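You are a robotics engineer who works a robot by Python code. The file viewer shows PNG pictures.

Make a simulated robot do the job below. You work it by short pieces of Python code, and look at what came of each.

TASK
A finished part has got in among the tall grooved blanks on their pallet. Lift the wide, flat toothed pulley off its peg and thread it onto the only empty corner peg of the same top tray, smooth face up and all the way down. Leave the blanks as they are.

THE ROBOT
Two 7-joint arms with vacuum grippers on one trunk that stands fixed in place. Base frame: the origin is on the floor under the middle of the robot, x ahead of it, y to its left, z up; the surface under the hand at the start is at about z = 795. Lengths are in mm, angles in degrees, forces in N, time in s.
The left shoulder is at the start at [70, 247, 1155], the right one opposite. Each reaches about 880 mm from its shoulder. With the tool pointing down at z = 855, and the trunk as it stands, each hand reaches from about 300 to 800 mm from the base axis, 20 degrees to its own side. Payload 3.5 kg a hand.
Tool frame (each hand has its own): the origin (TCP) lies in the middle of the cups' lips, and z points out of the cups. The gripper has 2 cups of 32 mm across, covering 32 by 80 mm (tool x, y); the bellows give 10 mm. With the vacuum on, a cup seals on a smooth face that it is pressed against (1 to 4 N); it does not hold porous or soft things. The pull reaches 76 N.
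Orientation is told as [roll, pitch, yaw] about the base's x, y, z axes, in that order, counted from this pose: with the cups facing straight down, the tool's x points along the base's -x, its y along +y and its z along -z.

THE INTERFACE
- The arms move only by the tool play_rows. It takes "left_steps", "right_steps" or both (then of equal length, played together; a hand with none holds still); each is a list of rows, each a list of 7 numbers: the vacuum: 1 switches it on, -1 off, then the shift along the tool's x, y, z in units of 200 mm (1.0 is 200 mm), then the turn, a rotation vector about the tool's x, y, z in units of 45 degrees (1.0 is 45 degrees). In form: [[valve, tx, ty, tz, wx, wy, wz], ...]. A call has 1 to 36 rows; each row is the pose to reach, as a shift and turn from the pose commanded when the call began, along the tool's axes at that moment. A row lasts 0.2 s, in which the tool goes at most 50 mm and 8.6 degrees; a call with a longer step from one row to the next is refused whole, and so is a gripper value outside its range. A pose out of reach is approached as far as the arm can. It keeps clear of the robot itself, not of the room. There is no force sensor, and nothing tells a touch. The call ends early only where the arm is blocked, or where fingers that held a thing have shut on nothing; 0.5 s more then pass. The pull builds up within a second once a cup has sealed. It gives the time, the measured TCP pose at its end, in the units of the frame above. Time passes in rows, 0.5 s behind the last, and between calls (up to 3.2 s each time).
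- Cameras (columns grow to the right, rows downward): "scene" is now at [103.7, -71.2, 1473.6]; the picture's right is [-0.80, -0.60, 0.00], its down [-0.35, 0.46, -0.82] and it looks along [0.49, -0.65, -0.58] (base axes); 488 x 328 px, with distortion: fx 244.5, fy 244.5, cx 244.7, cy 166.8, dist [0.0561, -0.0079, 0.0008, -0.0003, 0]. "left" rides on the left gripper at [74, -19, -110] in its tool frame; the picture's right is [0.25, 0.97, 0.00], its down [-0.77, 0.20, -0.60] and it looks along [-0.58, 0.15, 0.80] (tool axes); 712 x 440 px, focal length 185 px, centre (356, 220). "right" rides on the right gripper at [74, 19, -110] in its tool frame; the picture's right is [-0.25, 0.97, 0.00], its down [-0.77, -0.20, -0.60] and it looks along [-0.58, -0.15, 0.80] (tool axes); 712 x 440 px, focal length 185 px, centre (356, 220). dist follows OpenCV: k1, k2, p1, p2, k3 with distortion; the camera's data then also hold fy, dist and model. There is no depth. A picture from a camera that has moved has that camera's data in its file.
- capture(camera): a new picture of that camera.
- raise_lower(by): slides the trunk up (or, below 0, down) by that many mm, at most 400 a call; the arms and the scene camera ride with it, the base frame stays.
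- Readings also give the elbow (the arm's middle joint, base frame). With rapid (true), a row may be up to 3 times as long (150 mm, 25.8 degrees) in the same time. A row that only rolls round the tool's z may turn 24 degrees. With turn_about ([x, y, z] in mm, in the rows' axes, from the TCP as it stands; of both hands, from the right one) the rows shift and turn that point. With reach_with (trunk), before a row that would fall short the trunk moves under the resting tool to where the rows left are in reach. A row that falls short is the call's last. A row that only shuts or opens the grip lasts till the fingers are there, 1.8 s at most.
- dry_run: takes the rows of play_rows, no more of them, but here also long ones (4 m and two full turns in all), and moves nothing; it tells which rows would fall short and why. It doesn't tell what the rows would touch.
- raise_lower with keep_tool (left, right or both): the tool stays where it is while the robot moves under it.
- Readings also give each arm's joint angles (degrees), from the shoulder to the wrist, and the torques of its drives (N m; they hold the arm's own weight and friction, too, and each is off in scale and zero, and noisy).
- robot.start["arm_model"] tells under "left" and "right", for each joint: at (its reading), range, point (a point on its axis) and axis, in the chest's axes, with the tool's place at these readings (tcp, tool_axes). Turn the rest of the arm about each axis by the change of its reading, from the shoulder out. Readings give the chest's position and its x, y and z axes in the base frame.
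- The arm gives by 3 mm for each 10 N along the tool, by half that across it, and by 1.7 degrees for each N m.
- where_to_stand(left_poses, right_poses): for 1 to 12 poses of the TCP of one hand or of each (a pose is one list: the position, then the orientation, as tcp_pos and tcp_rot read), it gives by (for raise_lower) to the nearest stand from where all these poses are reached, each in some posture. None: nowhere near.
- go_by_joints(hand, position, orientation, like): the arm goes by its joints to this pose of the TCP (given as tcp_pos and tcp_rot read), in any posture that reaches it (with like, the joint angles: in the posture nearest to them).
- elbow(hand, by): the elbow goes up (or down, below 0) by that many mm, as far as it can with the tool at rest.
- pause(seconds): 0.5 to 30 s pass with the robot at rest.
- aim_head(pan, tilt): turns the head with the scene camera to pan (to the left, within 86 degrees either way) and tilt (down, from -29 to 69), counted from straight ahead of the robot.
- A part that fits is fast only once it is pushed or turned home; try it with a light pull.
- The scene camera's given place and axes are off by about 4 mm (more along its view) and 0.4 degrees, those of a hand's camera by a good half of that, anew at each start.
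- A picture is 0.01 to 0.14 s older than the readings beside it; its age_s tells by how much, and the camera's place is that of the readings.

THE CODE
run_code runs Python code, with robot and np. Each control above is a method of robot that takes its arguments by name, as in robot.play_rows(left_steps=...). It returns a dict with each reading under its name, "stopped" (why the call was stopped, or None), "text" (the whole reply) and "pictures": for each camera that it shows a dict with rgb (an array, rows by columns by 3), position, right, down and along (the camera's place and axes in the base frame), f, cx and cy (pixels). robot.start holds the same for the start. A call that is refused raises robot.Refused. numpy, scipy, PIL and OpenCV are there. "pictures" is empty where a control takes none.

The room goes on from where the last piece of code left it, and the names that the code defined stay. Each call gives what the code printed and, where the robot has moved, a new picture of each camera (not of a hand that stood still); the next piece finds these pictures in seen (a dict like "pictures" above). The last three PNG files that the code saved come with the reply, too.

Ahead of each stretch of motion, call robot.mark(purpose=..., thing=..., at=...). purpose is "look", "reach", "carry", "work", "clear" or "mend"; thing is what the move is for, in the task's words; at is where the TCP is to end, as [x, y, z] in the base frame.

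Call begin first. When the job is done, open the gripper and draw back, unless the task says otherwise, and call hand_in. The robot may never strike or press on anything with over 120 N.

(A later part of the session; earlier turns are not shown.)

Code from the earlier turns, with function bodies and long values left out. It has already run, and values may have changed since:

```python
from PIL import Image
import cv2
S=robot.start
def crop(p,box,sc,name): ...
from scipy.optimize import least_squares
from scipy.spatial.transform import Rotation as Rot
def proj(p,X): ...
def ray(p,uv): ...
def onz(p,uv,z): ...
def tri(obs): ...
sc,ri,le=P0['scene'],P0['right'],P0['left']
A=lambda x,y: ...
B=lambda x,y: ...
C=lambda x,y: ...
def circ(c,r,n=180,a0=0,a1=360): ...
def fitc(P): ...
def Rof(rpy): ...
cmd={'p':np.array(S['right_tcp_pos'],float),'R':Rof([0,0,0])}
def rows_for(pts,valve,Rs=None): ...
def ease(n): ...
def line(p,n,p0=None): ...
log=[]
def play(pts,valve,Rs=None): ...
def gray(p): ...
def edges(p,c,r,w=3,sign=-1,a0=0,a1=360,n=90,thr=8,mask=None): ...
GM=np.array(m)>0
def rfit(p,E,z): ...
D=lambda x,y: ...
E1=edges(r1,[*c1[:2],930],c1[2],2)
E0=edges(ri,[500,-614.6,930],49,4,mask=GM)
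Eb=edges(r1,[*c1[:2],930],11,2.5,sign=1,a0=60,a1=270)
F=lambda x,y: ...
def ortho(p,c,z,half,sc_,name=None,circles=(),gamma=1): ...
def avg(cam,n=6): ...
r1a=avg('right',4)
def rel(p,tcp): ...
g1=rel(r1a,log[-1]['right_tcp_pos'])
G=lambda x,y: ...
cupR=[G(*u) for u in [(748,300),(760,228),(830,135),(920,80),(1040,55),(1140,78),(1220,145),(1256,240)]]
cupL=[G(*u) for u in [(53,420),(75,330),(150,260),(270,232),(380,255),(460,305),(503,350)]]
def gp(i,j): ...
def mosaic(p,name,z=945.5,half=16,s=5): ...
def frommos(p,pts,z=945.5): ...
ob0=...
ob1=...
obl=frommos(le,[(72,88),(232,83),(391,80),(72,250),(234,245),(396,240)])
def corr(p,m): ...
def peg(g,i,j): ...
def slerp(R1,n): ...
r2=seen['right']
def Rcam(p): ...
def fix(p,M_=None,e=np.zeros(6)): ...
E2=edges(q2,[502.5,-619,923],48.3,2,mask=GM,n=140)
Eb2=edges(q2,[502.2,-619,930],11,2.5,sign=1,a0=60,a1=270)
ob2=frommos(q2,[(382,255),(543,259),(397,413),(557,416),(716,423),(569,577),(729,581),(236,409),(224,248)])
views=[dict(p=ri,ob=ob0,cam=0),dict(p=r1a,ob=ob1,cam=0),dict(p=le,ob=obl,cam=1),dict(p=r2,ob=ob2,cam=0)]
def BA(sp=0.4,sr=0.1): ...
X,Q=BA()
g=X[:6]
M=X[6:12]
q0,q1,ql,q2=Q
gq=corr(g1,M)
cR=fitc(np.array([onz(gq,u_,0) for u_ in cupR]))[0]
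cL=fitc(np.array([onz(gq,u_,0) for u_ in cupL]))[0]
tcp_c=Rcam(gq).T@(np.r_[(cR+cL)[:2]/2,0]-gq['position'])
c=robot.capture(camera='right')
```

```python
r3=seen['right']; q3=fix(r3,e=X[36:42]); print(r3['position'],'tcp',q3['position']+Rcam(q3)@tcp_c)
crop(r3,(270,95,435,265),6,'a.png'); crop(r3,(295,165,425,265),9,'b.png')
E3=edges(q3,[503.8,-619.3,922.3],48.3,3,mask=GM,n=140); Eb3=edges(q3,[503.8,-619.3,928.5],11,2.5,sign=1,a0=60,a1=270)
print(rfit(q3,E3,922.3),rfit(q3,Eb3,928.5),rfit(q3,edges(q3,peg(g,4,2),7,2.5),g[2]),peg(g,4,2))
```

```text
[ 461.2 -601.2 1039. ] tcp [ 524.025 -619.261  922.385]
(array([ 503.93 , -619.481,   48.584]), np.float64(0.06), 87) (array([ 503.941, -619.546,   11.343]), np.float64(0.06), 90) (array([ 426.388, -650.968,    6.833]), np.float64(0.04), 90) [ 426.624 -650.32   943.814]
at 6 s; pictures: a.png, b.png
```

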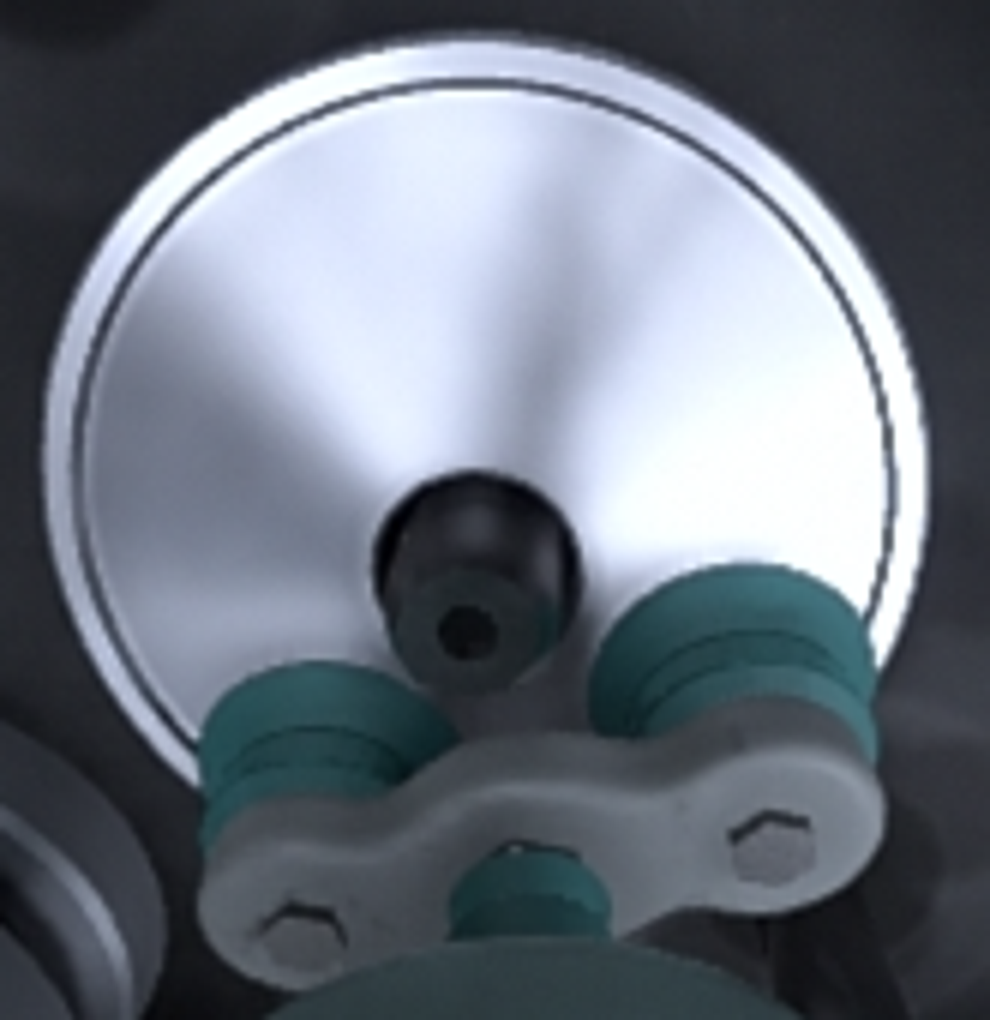

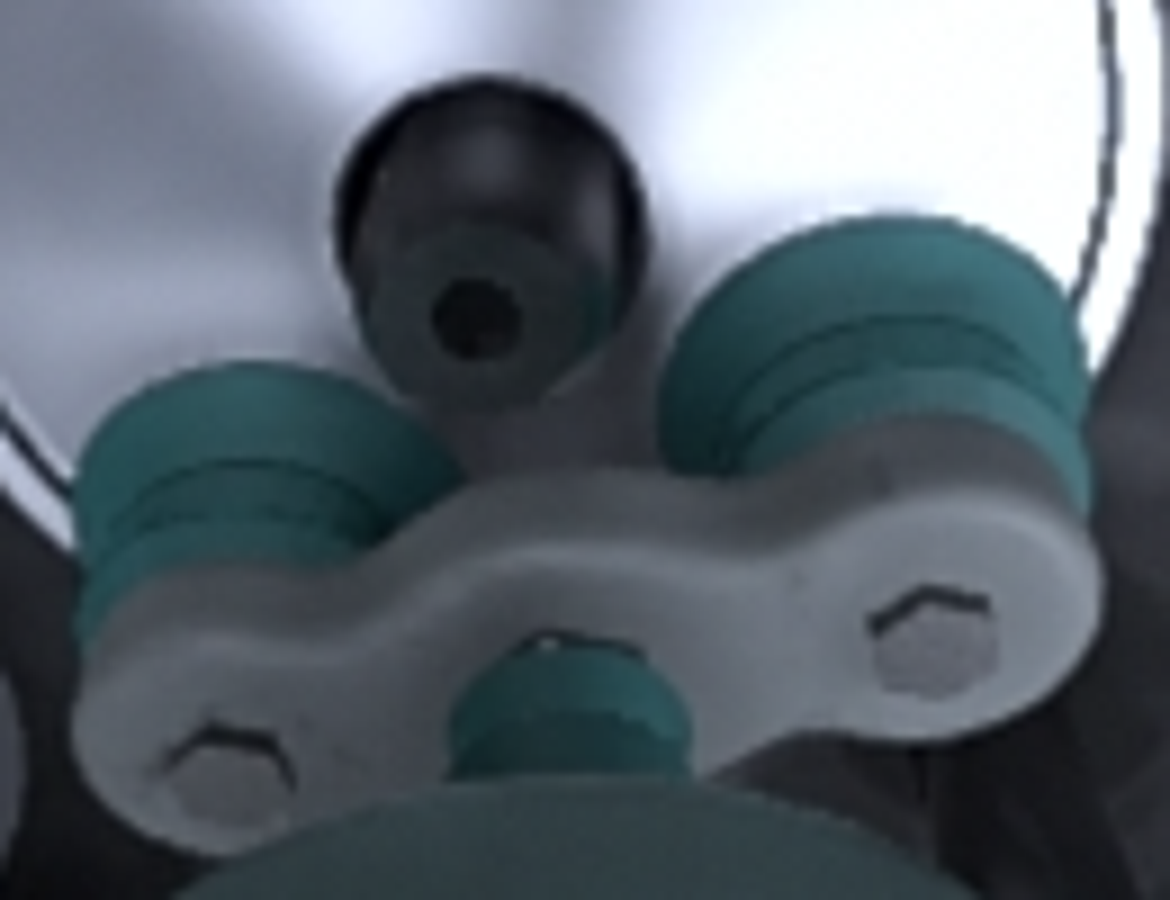

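```python
H=lambda x,y:np.array([295+x/9,165+y/9])
gq=corr(g1,M)
def bolts(a,b):
    r=least_squares(lambda z:[np.linalg.norm(onz(gq,a,z[0])-onz(gq,b,z[0]))-48],[26]); return onz(gq,a,r.x[0]),onz(gq,b,r.x[0])
def onx0(uv):
    d=ray(gq,uv); return gq['position']-d*gq['position'][0]/d[0]
print(bolts(G(1067,553),G(238,718)),onx0(G(1067,553)),onx0(G(238,718)))
print(bolts(H(936,652),H(228,788)),onx0(H(936,652)),onx0(H(228,788)))
cR3=[H(*u_) for u_ in [(659,410),(690,325),(780,248),(900,214),(1000,243),(1060,298),(1087,370)]]
cL3=[H(*u_) for u_ in [(74,510),(95,440),(160,385),(255,360),(350,383),(420,425),(466,478)]]
for z in (2,4,6,8): print(z,fitc(np.array([onz(gq,u_,z) for u_ in cR3]))[0],fitc(np.array([onz(gq,u_,z) for u_ in cL3]))[0])
```

```text
(array([ 0.741, 23.68 , 25.66 ]), array([  0.991, -24.32 ,  25.66 ])) [ 0.    23.627 26.494] [  0.    -23.758  26.771]
(array([ 0.981, 23.719, 31.735]), array([  1.199, -24.28 ,  31.735])) [ 0.    23.649 32.756] [  0.    -23.603  32.979]
2 [ 2.475 23.957 16.48 ] [  2.425 -25.3    16.605]
4 [ 1.055 23.853 16.174] [  1.006 -24.492  16.298]
6 [-0.365 23.748 15.869] [ -0.414 -23.684  15.99 ]
8 [-1.786 23.644 15.564] [ -1.833 -22.876  15.683]
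at 6 s; pictures: none, as the robot has not moved
```

```python
robot.mark(purpose='carry',thing='toothed pulley',at=[523.3,-619.7,942])
r=play(line([523.3,-619.7,942],6),1)
```

```text
time: 7.2
left_tcp_pos: [458.6, -4.7, 1141.4]
left_tcp_rot: [0.0, 0.1, 0.0]
left_joint angles: [151.0, -1.5, 51.7, 97.2, 40.6, -55.9, 12.9]
left_joint torques: [14.49, 5.99, 3.95, -6.7, 0.02, -0.03, -0.05]
left_elbow: [259.7, 211.9, 1458.4]
right_tcp_pos: [524.2, -620.3, 941.5]
right_tcp_rot: [0.1, 6.7, 0.0]
right_joint angles: [121.8, 25.8, -38.2, 66.6, -28.9, -55.8, -18.3]
right_joint torques: [19.15, -10.41, -3.35, -6.96, -0.19, -0.09, 0.15]
right_elbow: [348.9, -418.1, 1298.0]
right joints allow a turn about the tool's z of: [270.0, -190.0]
trunk travel left (down, up): [-651.0, 189.0]
chest position: [0.2, -0.3, 1155.6]
chest axes: [[1.0, -0.0001, -0.0001], [0.0001, 1.0, 0.0003], [0.0001, -0.0003, 1.0]]
head pan, tilt: [-53.0, 35.3]
cmd [ 523.3 -619.7  942. ]
at 7 s; pictures: scene, right
```

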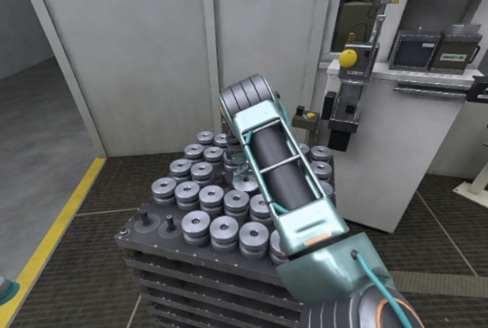

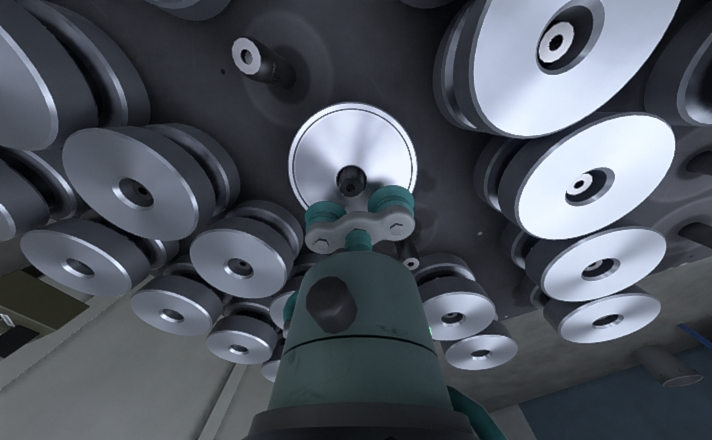

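```python
r4=seen['right']
def teal(p):
    a=p['rgb'].astype(float); t=(a[...,1]-a[...,0]); q=dict(gq); q['rgb']=np.repeat(np.clip(t*4+40,0,255)[...,None],3,2); return q
def red(p):
    q=dict(gq); q['rgb']=np.repeat(p['rgb'][...,:1],3,2); return q
for nm,p,z in (('r2',r2,0),('r4',r4,0),('r3',r3,6)):
    for f in (teal,):
        q=f(p)
        print(nm,[rfit(q,edges(q,[0,y,z],16,2.5,sign=-1,a0=a0,a1=a1,thr=3),z) for y,a0,a1 in ((24,100,265),(-24,110,235))])
    q=red(p); print(nm,'red',[rfit(q,edges(q,[0,y,z],16,2.5,sign=1,a0=a0,a1=a1,thr=3),z) for y,a0,a1 in ((24,100,265),(-24,110,235))])
def gview(p): q=dict(gq); q['rgb']=p['rgb']; return q
# bolts: match in the plane of the bolt heads
for y in (24,-24):
    a=ortho(gview(r2),(0,y),25.5,7,10).astype(np.float32).mean(2)
    for dz in (5.5,6,6.5):
        b=ortho(gview(r3),(0,y),25.5+dz,9,10).astype(np.float32).mean(2)
        mt=cv2.matchTemplate(b,a,cv2.TM_CCOEFF_NORMED); i=np.unravel_index(mt.argmax(),mt.shape); print(y,dz,(np.array(i)-20)/10,mt.max())
Image.fromarray(np.vstack([ortho(gview(r2),(0,0),24,42,12,gamma=.7)[120:680],ortho(gview(r3),(0,0),30,42,12,gamma=.6)[120:680]])).save('a.png')
# groove ring height
for q,nm in ((q1,1),(q2,2),(q3,3)):
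    Ei=edges(q,[503.9,-619.4,922.5],44,1.5,sign=-1,mask=GM,n=140,thr=4); Eo=edges(q,[503.9,-619.4,922.5],45,1.5,sign=1,mask=GM,n=140,thr=4)
    print(nm,rfit(q,Ei,922.3),rfit(q,Eo,922.3))
q4=fix(r4,e=X[36:42]); print(rfit(q4,edges(q4,[503.8,-619.3,922.3],48.3,3,mask=GM,n=140),922.3),rfit(q4,edges(q4,peg(g,4,2),7,2.5),g[2]),q4['position']+Rcam(q4)@tcp_c)
crop(r4,(275,90,425,240),7,'b.png')
```

```text
r2 [(array([ 0.357, 23.7  , 16.17 ]), np.float64(0.21), 90), (array([  0.664, -23.671,  16.495]), np.float64(0.11), 90)]
r2 red [(array([-0.009, 23.659, 16.284]), np.float64(0.21), 87), (array([  0.368, -22.91 ,  16.652]), np.float64(0.21), 87)]
r4 [(array([ 0.112, 23.598, 16.046]), np.float64(0.21), 90), (array([  0.745, -23.671,  16.55 ]), np.float64(0.09), 90)]
r4 red [(array([-0.267, 23.501, 16.151]), np.float64(0.23), 85), (array([  0.034, -23.059,  16.299]), np.float64(0.15), 89)]
r3 [(array([ 0.126, 23.878, 16.219]), np.float64(0.07), 90), (array([ -0.202, -23.907,  16.038]), np.float64(0.07), 90)]
r3 red [(array([-0.452, 23.814, 16.13 ]), np.float64(0.06), 89), (array([ -0.834, -23.898,  15.871]), np.float64(0.06), 90)]
24 5.5 [0.7 0. ] 0.90557986
24 6 [ 0.2 -0.1] 0.90003175
24 6.5 [-0.3 -0.1] 0.89139074
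-24 5.5 [ 0.7 -0.1] 0.83980006
-24 6 [0.3 0.1] 0.83236694
-24 6.5 [-0.2  0.4] 0.8235147
1 (array([ 503.174, -619.144,   43.931]), np.float64(0.07), 134) (array([ 503.59 , -619.259,   45.611]), np.float64(0.06), 140)
2 (array([ 503.226, -619.125,   44.03 ]), np.float64(0.04), 88) (array([ 503.637, -619.316,   45.427]), np.float64(0.04), 88)
3 (array([ 503.233, -619.239,   44.201]), np.float64(0.03), 85) (array([ 503.71 , -619.458,   45.592]), np.float64(0.03), 86)
(array([ 503.708, -618.999,   48.47 ]), np.float64(0.08), 86) (array([ 426.441, -650.46 ,    6.841]), np.float64(0.05), 90) [ 523.942 -619.195  942.033]
at 7 s; pictures: a.png, b.png
```

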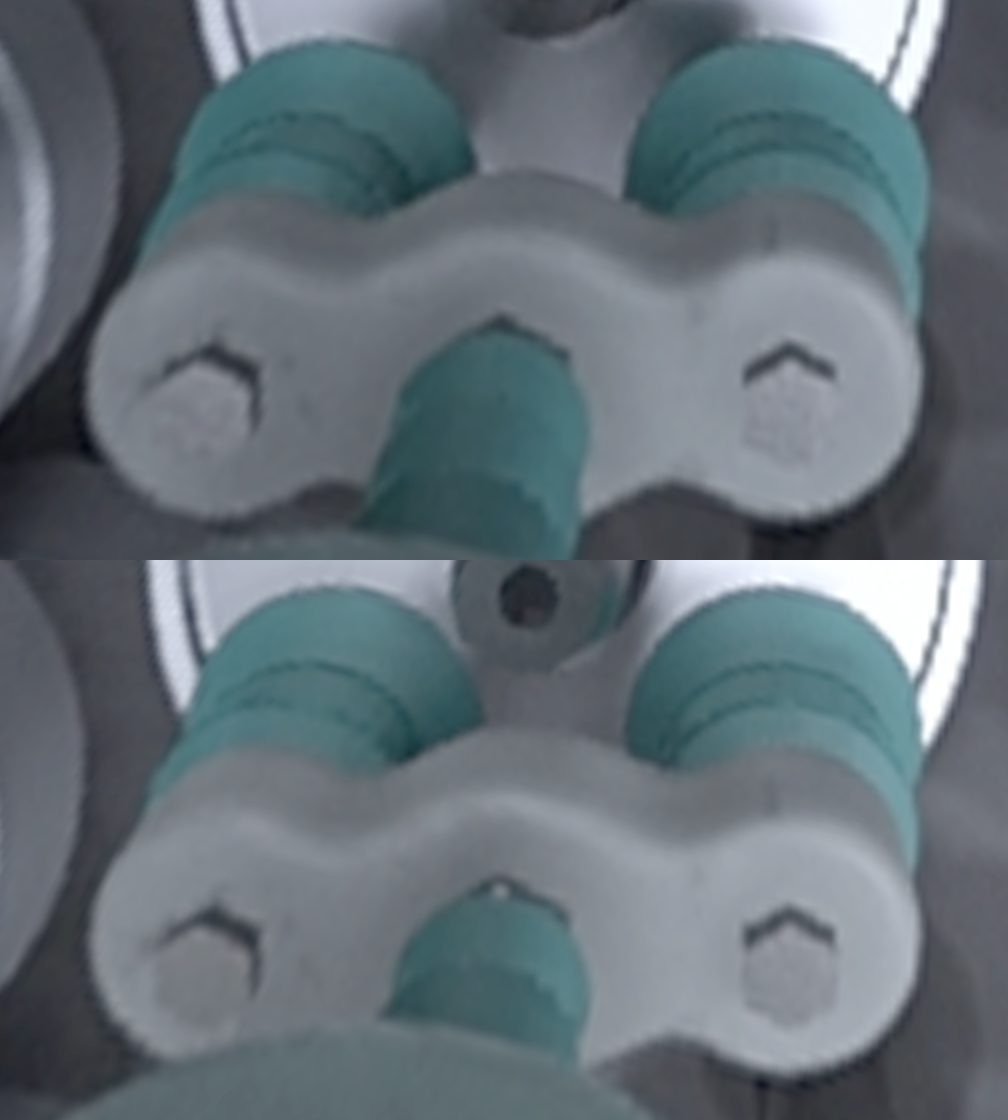

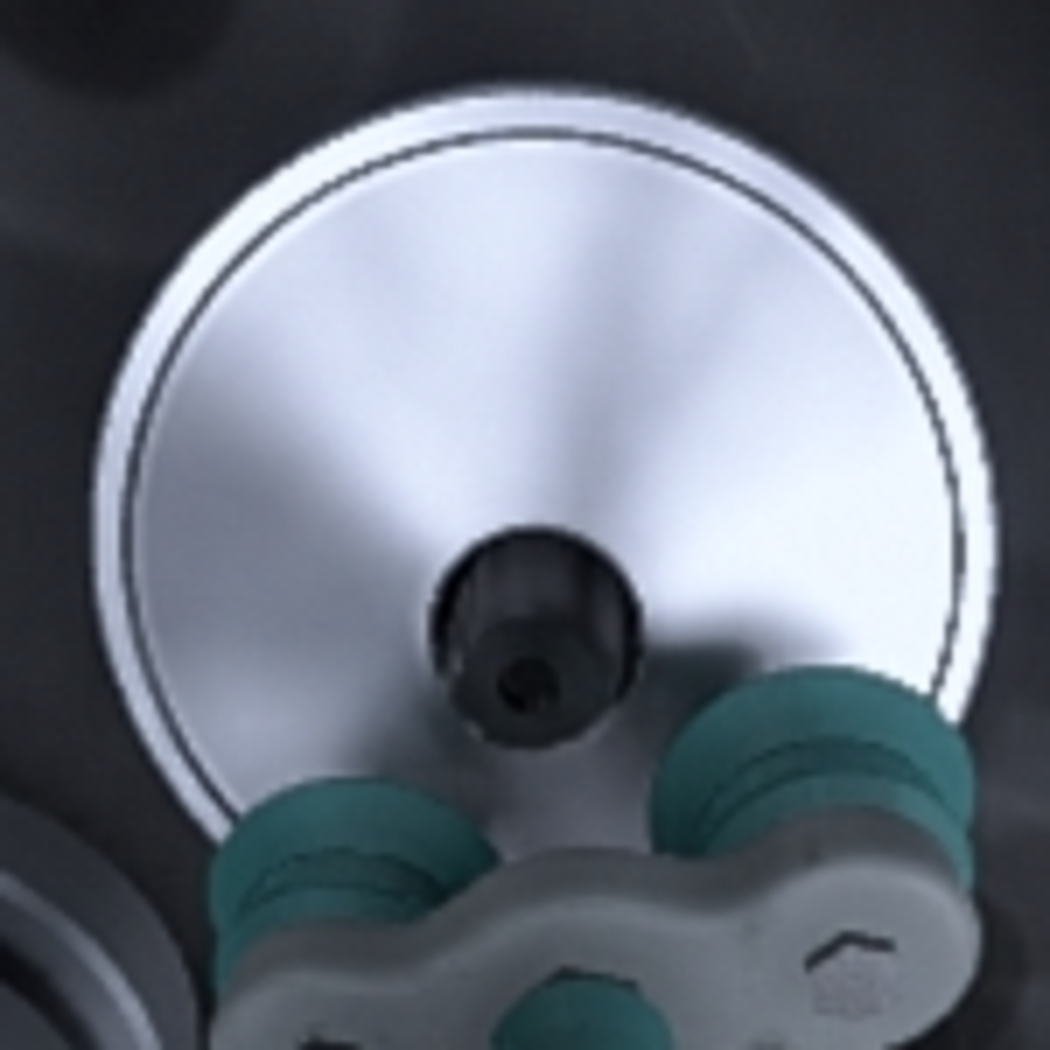

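```python
Rg=Rof([-10.8,7.2,0]); up=-Rg[:,2]
pc=np.array([519.7,-619.7,930.7]); pe=pc-7*up
print(up,pe,robot.dry_run(right_steps=rows_for([pc,pe,[520,-619,1010],[662,-308,1010],[662,-308,920]],-1,[Rg]*5))['text'])
robot.mark(purpose='mend',thing='toothed pulley',at=[float(a) for a in pe])
pts=line(pc+4*up,4)+line(pe,4,pc+4*up)+[pe]*3
r=play(pts,1,slerp(Rg,4)+[Rg]*7)
```

```text
[0.123 0.187 0.975] [ 518.838 -621.012  923.878] every row is in reach
time: 9.5
left_tcp_pos: [458.3, -2.6, 1141.4]
left_tcp_rot: [-0.1, 0.1, 0.0]
left_joint angles: [151.0, -1.5, 51.7, 97.2, 40.6, -55.8, 12.9]
left_joint torques: [14.78, 5.17, 4.22, -7.04, 0.03, -0.07, -0.02]
left_elbow: [258.1, 213.6, 1457.9]
right_tcp_pos: [519.5, -620.2, 930.7]
right_tcp_rot: [-9.5, 7.3, 0.0]
right_joint angles: [119.3, 17.9, -43.2, 73.5, -25.1, -45.8, -19.5]
right_joint torques: [-0.62, 6.31, -1.53, 6.24, 0.39, 0.21, 0.16]
right_elbow: [373.4, -375.6, 1298.2]
right joints allow a turn about the tool's z of: [260.0, -190.0]
trunk travel left (down, up): [-651.0, 189.0]
chest position: [-1.0, 0.9, 1155.7]
chest axes: [[1.0, 0.0, 0.0007], [0.0, 1.0, -0.0011], [-0.0007, 0.0011, 1.0]]
head pan, tilt: [-53.0, 35.3]
cmd [ 518.838 -621.012  923.878]
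at 10 s; pictures: scene, right
```

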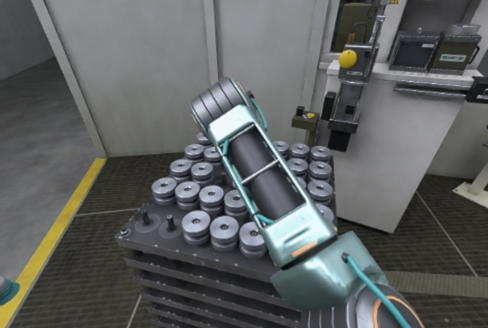

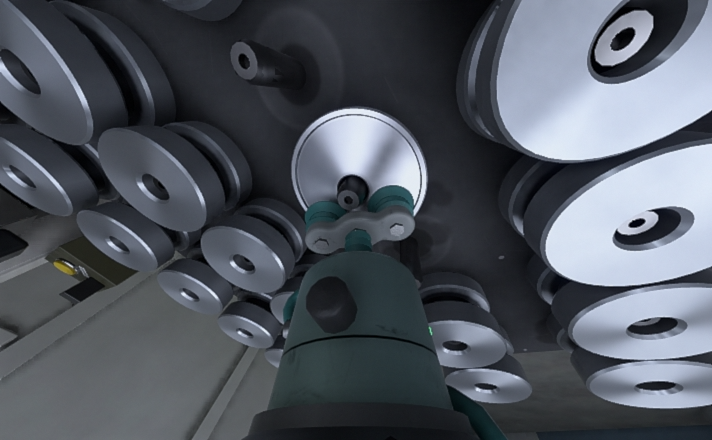

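```python
r5=seen['right']; q5=fix(r5,e=X[36:42]); print('tcp',q5['position']+Rcam(q5)@tcp_c)
crop(r5,(275,95,440,265),6,'a.png'); crop(seen['scene'],(190,110,300,220),8,'b.png')
print(rfit(q5,edges(q5,[503.8,-619.3,922.3],48.3,3,mask=GM,n=140),922.3),rfit(q5,edges(q5,peg(g,4,2),7,2.5),g[2]))
AM=S['arm_model']['right']
def fk(qd):
    R=np.eye(3); t=np.zeros(3); P=[];Ax=[]
    for i in range(7):
        p=R@np.array(AM['point'][i])+t; a=R@np.array(AM['axis'][i]); P.append(p); Ax.append(a)
        Ri=Rot.from_rotvec(a*(qd[i]-AM['at'][i]),degrees=True).as_matrix(); R=Ri@R; t=Ri@(t-p)+p
    return np.array(P),np.array(Ax),R@np.array(AM['tcp'])+t
def force(r,ref):
    P,Ax,tc=fk(r['right_joint angles']); J=np.cross(Ax,(tc-P)/1000); d=np.array(r['right_joint torques'])-ref
    F=np.linalg.lstsq(J,-d,rcond=None)[0]; return F,J@F+d,P+[0,0,1155.6]
print(force(log[2],np.array(log[1]['right_joint torques']))[:2]); print(force(log[-1],np.array(log[1]['right_joint torques'])))
```

```text
tcp [ 519.862 -620.502  931.075]
(array([ 503.275, -620.506,   48.623]), np.float64(0.07), 86) (array([ 425.802, -651.775,    6.806]), np.float64(0.05), 90)
(array([0.417, 3.333, 5.257]), array([ 0.33 ,  0.929,  0.599, -0.295, -0.34 , -0.296,  0.01 ]))
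(array([ 9.389, 12.027, 44.328]), array([ 1.942,  2.703,  1.66 ,  0.271, -0.538,  0.587,  0.1  ]), array([[  69.9  , -174.   , 1155.7  ],
       [  69.895, -246.6  , 1155.702],
       [ 158.864, -279.457, 1205.656],
       [ 371.726, -376.641, 1299.192],
       [ 497.795, -562.322, 1172.089],
       [ 543.625, -589.586, 1115.53 ],
       [ 536.764, -598.681, 1061.723]]))
at 10 s; pictures: a.png, b.png
```

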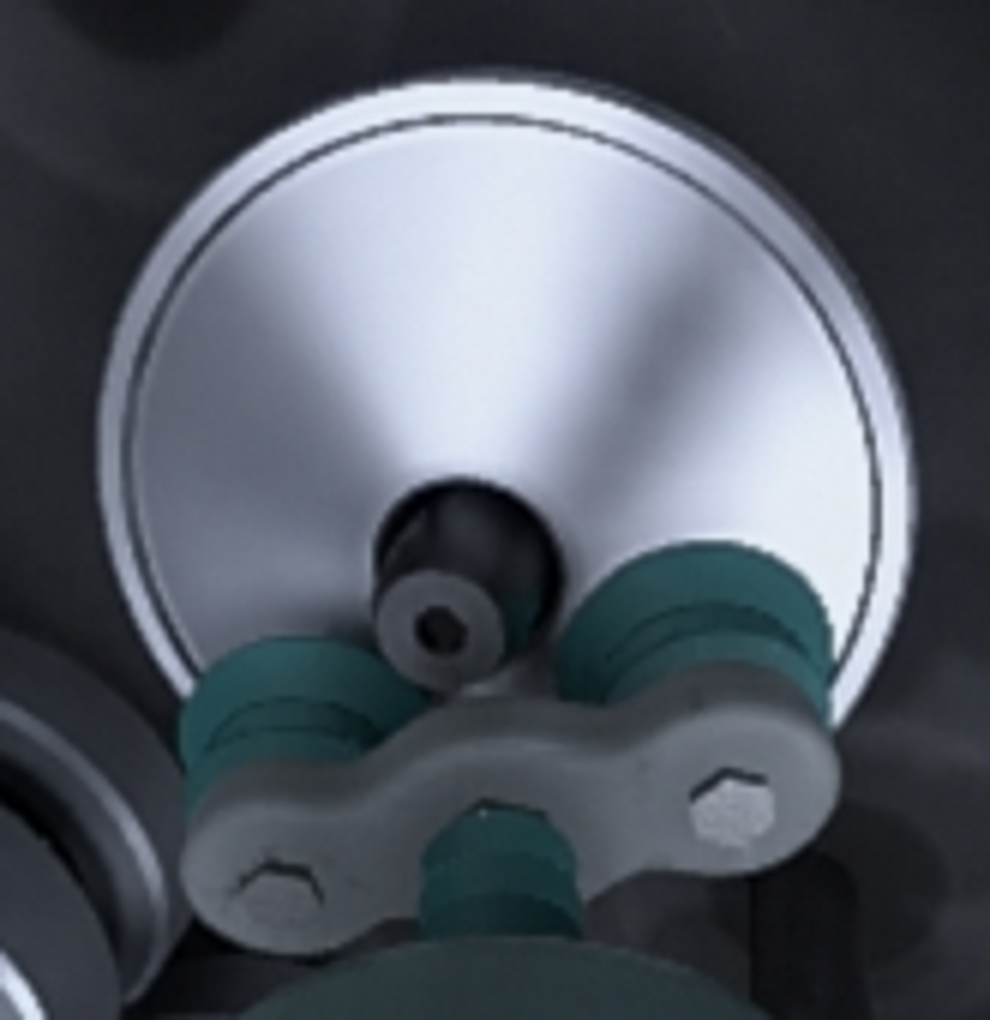

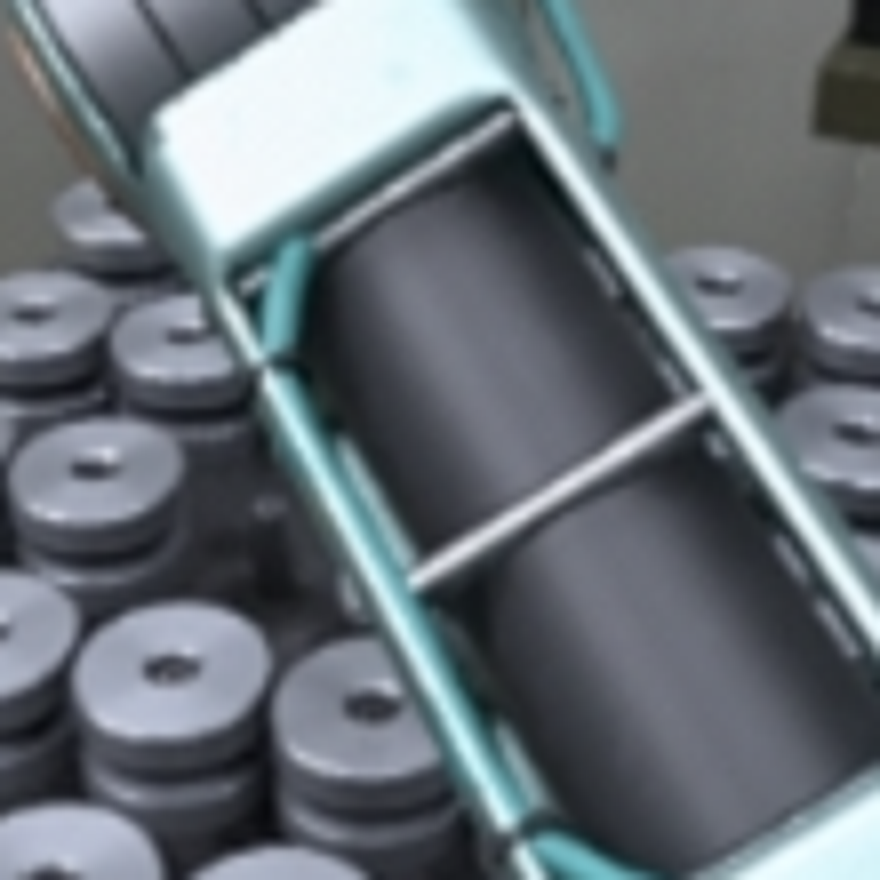

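```python
robot.mark(purpose='carry',thing='toothed pulley',at=[519.5,-619.7,947])
pts=[pe+(pc-pe)*0.4,pc]+line([519.5,-619.7,947],4,pc)
r=play(pts,1); print(force(r,np.array(log[3]['right_joint torques']))[0])
```

```text
time: 11.2
left_tcp_pos: [459.1, -4.2, 1139.8]
left_tcp_rot: [0.0, 0.1, 0.0]
left_joint angles: [151.0, -1.6, 51.7, 97.2, 40.6, -55.9, 12.9]
left_joint torques: [13.93, 5.8, 4.17, -6.85, 0.01, 0.04, -0.01]
left_elbow: [257.7, 212.6, 1458.3]
right_tcp_pos: [519.4, -618.7, 948.1]
right_tcp_rot: [-10.6, 7.3, 0.1]
right_joint angles: [121.3, 16.3, -44.5, 75.2, -24.8, -46.2, -19.8]
right_joint torques: [7.05, 2.49, -5.88, 0.73, 1.35, 0.45, 0.26]
right_elbow: [367.8, -371.2, 1309.3]
right joints allow a turn about the tool's z of: [260.0, -190.0]
trunk travel left (down, up): [-651.0, 189.0]
chest position: [0.1, 0.3, 1155.6]
chest axes: [[1.0, 0.0, -0.0005], [0.0, 1.0, 0.0003], [0.0005, -0.0003, 1.0]]
head pan, tilt: [-53.0, 35.3]
cmd [ 519.5 -619.7  947. ]
[ 8.096 14.652 25.669]
at 11 s; pictures: scene, right
```

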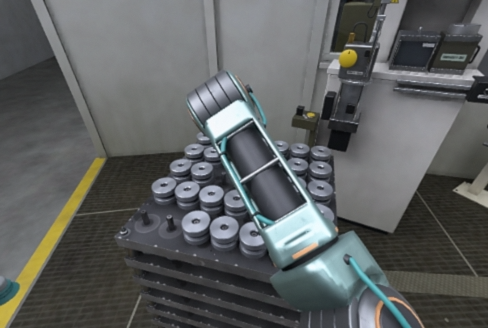

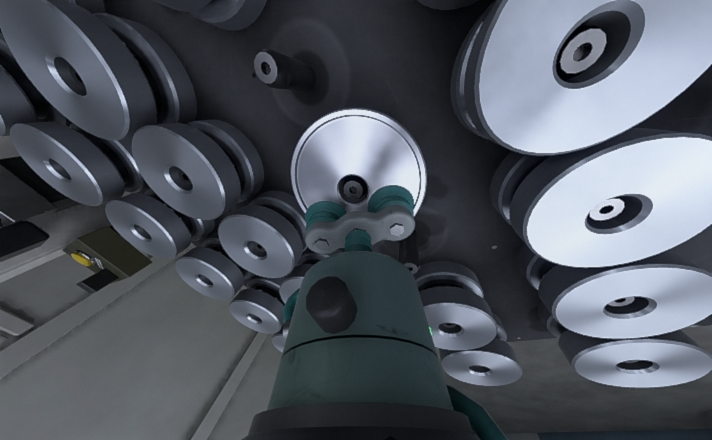

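```python
r6=seen['right']; q6=fix(r6,e=X[36:42]); print('tcp',q6['position']+Rcam(q6)@tcp_c)
def inframe(q,c,rv):
    R=Rot.from_rotvec([rv[0],rv[1],0],degrees=True).as_matrix(); p=dict(q); p['position']=R.T@(q['position']-c)
    for k in ('right','down','along'): p[k]=R.T@q[k]
    return p
RINGS=[(44.15,0,-1,0,360,1.5),(45.55,0,1,0,360,1.5),(11.25,7.4,1,60,280,2)]
def pose(q,c0,rv0=(0,0),rings=RINGS):
    x=np.r_[c0,rv0].astype(float)
    p=inframe(q,x[:3],x[3:]); f=rfit(p,edges(p,[0,0,0],48.5,4,mask=GM,n=140,thr=15),0)[0]; x[:2]+=f[:2]
    for it in range(3):
        p=inframe(q,x[:3],x[3:])
        Es=[edges(p,[0,0,z],r_,w,sign=s,a0=a0,a1=a1,mask=GM,n=140 if r_>20 else 60,thr=4) for r_,z,s,a0,a1,w in rings]
        def res(x):
            p=inframe(q,x[:3],x[3:]); return np.concatenate([[np.hypot(*onz(p,u_,z)[:2])-r_ for u_ in E] for E,(r_,z,*_) in zip(Es,rings)])
        s_=least_squares(res,x,loss='soft_l1',f_scale=0.2); x=s_.x
    return x,np.median(abs(s_.fun))
for q,z in ((q2,922.4),(q3,922.4),(q4,922.4),(q5,922.4),(q6,938.5)): print(pose(q,[503.4,-619.3,z]))
print('peg',rfit(q6,edges(q6,peg(g,4,2),7,2.5),g[2]),peg(g,4,2))
crop(r6,(275,95,440,265),6,'a.png')
ortho(q6,peg(g,3,2),945,20,20,'b.png',[(*peg(g,3,2)[:2],.2)],gamma=.6);
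```

```text
tcp [ 520.142 -617.453  947.089]
(array([ 503.604, -619.253,  921.94 ,   -0.046,    0.404]), np.float64(0.13857456526685397))
(array([ 503.462, -619.336,  922.454,    0.046,    0.168]), np.float64(0.1423544228279887))
(array([ 503.359, -618.964,  922.182,    0.188,    0.312]), np.float64(0.13783147884720215))
(array([ 502.727, -620.12 ,  922.758,    0.234,    0.189]), np.float64(0.14691587540513495))
(array([ 503.395, -617.555,  938.547,   -2.296,   -1.906]), np.float64(0.14987638333926157))
peg (array([ 426.681, -648.959,    6.82 ]), np.float64(0.05), 90) [ 426.624 -650.32   943.814]
at 11 s; pictures: a.png, b.png
```

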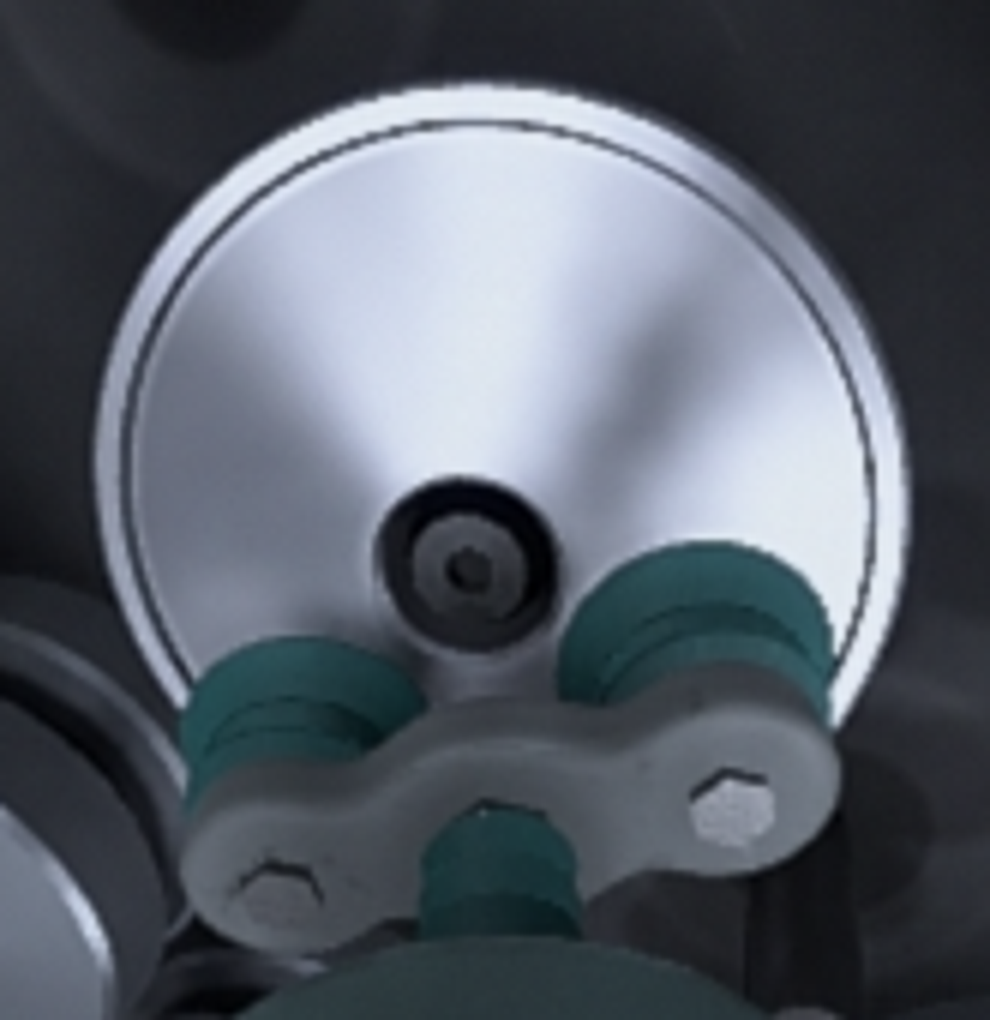

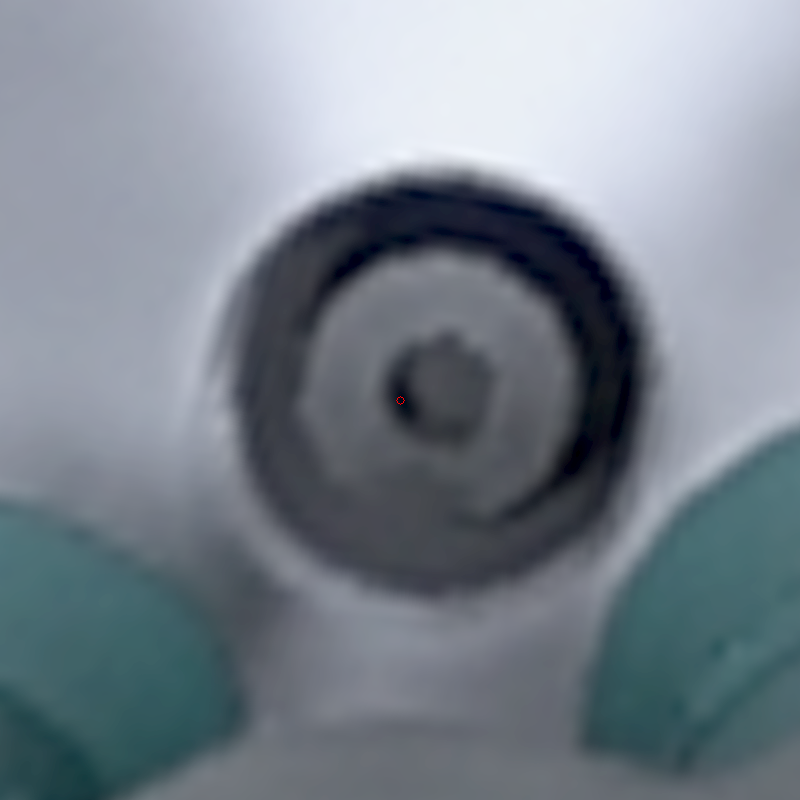

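```python
for i in range(4):
    p=robot.capture(camera='right')['pictures']['right']; q=fix(p,e=X[36:42])
    print(p['position'],p['age_s'],Rot.from_matrix(Rcam(p)@Rcam(r1a).T).as_euler('xyz',degrees=True),pose(q,[503.4,-619.3,938.5])[0],rfit(q,edges(q,peg(g,4,2),7,2.5),g[2])[0])
```

```text
[ 457.6 -579.6 1059. ] 0.046 [-10.501   7.244   0.112] [ 503.397 -617.559  938.559   -2.271   -1.896] [ 426.678 -648.951    6.821]
[ 457.6 -579.6 1059. ] 0.046 [-10.501   7.244   0.112] [ 503.395 -617.558  938.554   -2.269   -1.884] [ 426.679 -648.957    6.819]
[ 457.6 -579.6 1059. ] 0.046 [-10.501   7.244   0.112] [ 503.396 -617.558  938.561   -2.274   -1.894] [ 426.68  -648.958    6.818]
[ 457.6 -579.6 1059. ] 0.046 [-10.501   7.244   0.112] [ 503.397 -617.56   938.54    -2.289   -1.884] [ 426.677 -648.956    6.82 ]
at 11 s; pictures: none, as the robot has not moved
```

```python
r=robot.pause(seconds=0.5); print(r['text']); print(force(r,np.array(log[3]['right_joint torques']))[0])
p=robot.capture(camera='right')['pictures']['right']; q=fix(p,e=X[36:42])
print(p['position'],p['age_s'],Rot.from_matrix(Rcam(p)@Rcam(r1a).T).as_euler('xyz',degrees=True),pose(q,[503.4,-619.3,938.5])[0],rfit(q,edges(q,peg(g,4,2),7,2.5),g[2])[0],'tcp',q['position']+Rcam(q)@tcp_c)
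```

```text
time: 11.7
left_tcp_pos: [459.1, -4.3, 1139.8]
left_tcp_rot: [0.0, 0.1, 0.0]
left_joint angles: [151.0, -1.6, 51.7, 97.2, 40.6, -55.9, 12.9]
left_joint torques: [14.08, 5.8, 4.24, -7.11, 0.03, 0.0, -0.01]
left_elbow: [257.7, 212.6, 1458.3]
right_tcp_pos: [519.4, -618.6, 948.0]
right_tcp_rot: [-10.6, 7.3, 0.1]
right_joint angles: [121.3, 16.3, -44.5, 75.2, -24.8, -46.2, -19.8]
right_joint torques: [7.07, 3.15, -5.5, 0.31, 1.27, 0.47, 0.18]
right_elbow: [367.8, -371.2, 1309.3]
trunk travel left (down, up): [-651.0, 189.0]
chest position: [0.1, 0.2, 1155.6]
chest axes: [[1.0, 0.0, -0.0005], [0.0, 1.0, 0.0003], [0.0005, -0.0003, 1.0]]
head pan, tilt: [-53.0, 35.3]
[ 7.098 15.569 26.687]
[ 457.7 -579.6 1059. ] 0.055 [-10.492   7.268   0.118] [ 503.463 -617.582  938.317   -2.397   -1.936] [ 426.853 -649.127    6.83 ] tcp [ 520.201 -617.44   947.05 ]
at 12 s; pictures: scene
```

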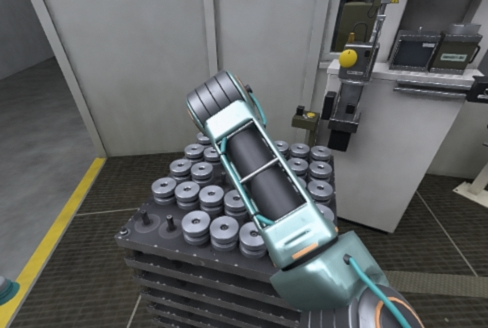

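```python
def wrench(r,ref):
    P,Ax,tc=fk(r['right_joint angles']); J=np.hstack([np.cross(Ax,(tc-P)/1000),Ax]); d=np.array(r['right_joint torques'])-ref
    w=1/np.array([.7,.7,.4,.4,.07,.07,.05]); F=np.linalg.lstsq(J*w[:,None],-d*w,rcond=None)[0]; F3=np.linalg.lstsq(J[:,:3]*w[:,None],-d*w,rcond=None)[0]
    print('6dof',F,'res',J@F+d,'\n3dof',F3,'res',J[:,:3]@F3+d)
ref=(np.array(log[3]['right_joint torques'])+log[1]['right_joint torques'])/2
for rr in (log[2],log[4],log[5],r): wrench(rr,ref)
for rr in log: print(np.array(rr['right_tcp_pos'])-fk(rr['right_joint angles'])[2]-[0,0,1155.6])
```

```text
6dof [-0.908  5.17   4.533 -1.115 -0.239  0.099] res [ 0.111  0.064  0.081  0.029  0.005 -0.001 -0.002] 
3dof [1.007 1.362 4.081] res [ 0.115  1.224 -0.1   -0.23  -0.032  0.002 -0.035]
6dof [11.595 12.76  44.681 -0.932  1.367 -0.037] res [ 1.413  1.008  1.007  0.218  0.055 -0.008 -0.018] 
3dof [ 6.182 11.377 47.93 ] res [ 3.018  2.994 -0.211  0.853 -0.058  0.059  0.055]
6dof [ 8.501 16.347 26.451 -1.278  1.195  0.101] res [ 0.152  0.106  0.106  0.022  0.006 -0.001 -0.002] 
3dof [ 4.324 13.862 29.308] res [ 1.76   2.317 -1.073  0.521 -0.109  0.059  0.155]
6dof [ 5.566 19.111 27.363 -1.963  0.707  0.202] res [ 0.459  0.321  0.321  0.066  0.017 -0.002 -0.006] 
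3dof [ 4.022 13.574 29.365] res [ 1.743  3.141 -0.89   0.166 -0.111  0.042  0.075]
[-0.314  0.001 -0.168]
[-1.063 -0.548 -0.711]
[ 0.281 -0.832  0.91 ]
[ 1.508 -0.957 -0.764]
[-0.428  0.806  1.05 ]
[1.134 0.455 0.16 ]
at 12 s; pictures: none, as the robot has not moved
```

```python
from scipy.ndimage import gaussian_filter1d
Rg=Rof([-8.6,9.2,0])
a=cmd['p'].copy(); b=np.array([662,-307.6,998.])
N=28; t=np.arange(1,N+1)
sm=lambda t,t0,t1:0.5-0.5*np.cos(np.pi*np.clip((t-t0)/(t1-t0),0,1))
s=sm(t,8,27); z=a[2]+(1022-a[2])*sm(t,0,11)+(b[2]-1022)*sm(t,22,28)
pts=[np.r_[a[:2]+(b-a)[:2]*si,zi] for si,zi in zip(s,z)]; Rs=slerp(Rg,4)+[Rg]*(N-4)
print(np.array(pts)[[5,6,7,8,9,10,22,24,26,27]]); print(robot.dry_run(right_steps=rows_for(pts,1,Rs))['text'])
robot.mark(purpose='carry',thing='toothed pulley',at=[662,-307.6,998])
r=play(pts,1,Rs)
```

```text
[[ 519.5   -619.7    989.837]
 [ 519.5   -619.7   1000.078]
 [ 519.5   -619.7   1009.057]
 [ 520.472 -617.572 1016.047]
 [ 523.361 -611.245 1020.481]
 [ 528.087 -600.892 1022.   ]
 [ 646.976 -340.505 1020.392]
 [ 658.139 -316.055 1010.   ]
 [ 662.    -307.6    999.608]
 [ 662.    -307.6    998.   ]]
every row is in reach
time: 17.8
left_tcp_pos: [459.1, -4.0, 1139.6]
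left_tcp_rot: [0.0, 0.1, 0.0]
left_joint angles: [151.0, -1.5, 51.7, 97.2, 40.6, -55.9, 12.9]
left_joint torques: [14.08, 5.5, 3.96, -6.69, 0.05, -0.02, 0.0]
left_elbow: [257.9, 214.7, 1457.2]
right_tcp_pos: [661.4, -308.0, 997.7]
right_tcp_rot: [-8.5, 9.3, 0.0]
right_joint angles: [121.6, -3.4, -16.1, 61.7, -16.2, -68.7, 7.1]
right_joint torques: [7.75, 5.06, -5.23, 1.95, 0.77, -0.19, 0.18]
right_elbow: [390.1, -231.6, 1315.6]
right joints allow a turn about the tool's z of: [250.0, -240.0]
trunk travel left (down, up): [-651.0, 189.0]
chest position: [0.1, 0.5, 1155.6]
chest axes: [[1.0, 0.0, -0.0005], [0.0, 1.0, 0.0001], [0.0005, -0.0001, 1.0]]
head pan, tilt: [-53.0, 35.3]
cmd [ 662.  -307.6  998. ]
at 18 s; pictures: scene, right
```

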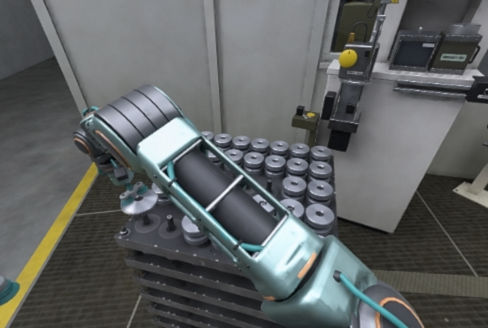

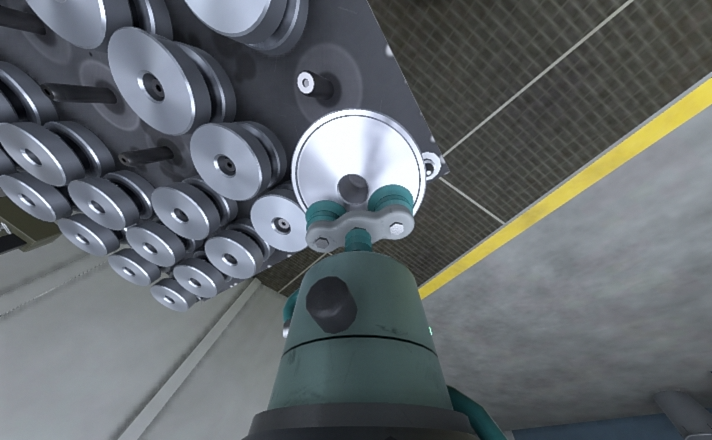

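```python
r7=seen['right']; q7=fix(r7,e=X[36:42]); print('tcp',q7['position']+Rcam(q7)@tcp_c)
l7=robot.capture(camera='left')['pictures']['left']
print(pose(q7,[646,-307,989.5]),rfit(q7,edges(q7,peg(g,1,0),7,3),g[2]),peg(g,1,0))
mosaic(q7,'a.png'); crop(l7,(100,120,260,270),7,'b.png'); crop(r7,(275,55,450,265),5,'c.png')
```

```text
tcp [ 662.886 -307.667  997.416]
(array([ 645.781, -307.595,  988.313,   -0.629,   -0.342]), np.float64(0.19192174355899994)) (array([ 569.765, -338.82 ,    6.892]), np.float64(0.05), 90) [ 569.14  -338.238  943.814]
at 18 s; pictures: a.png, b.png, c.png
```

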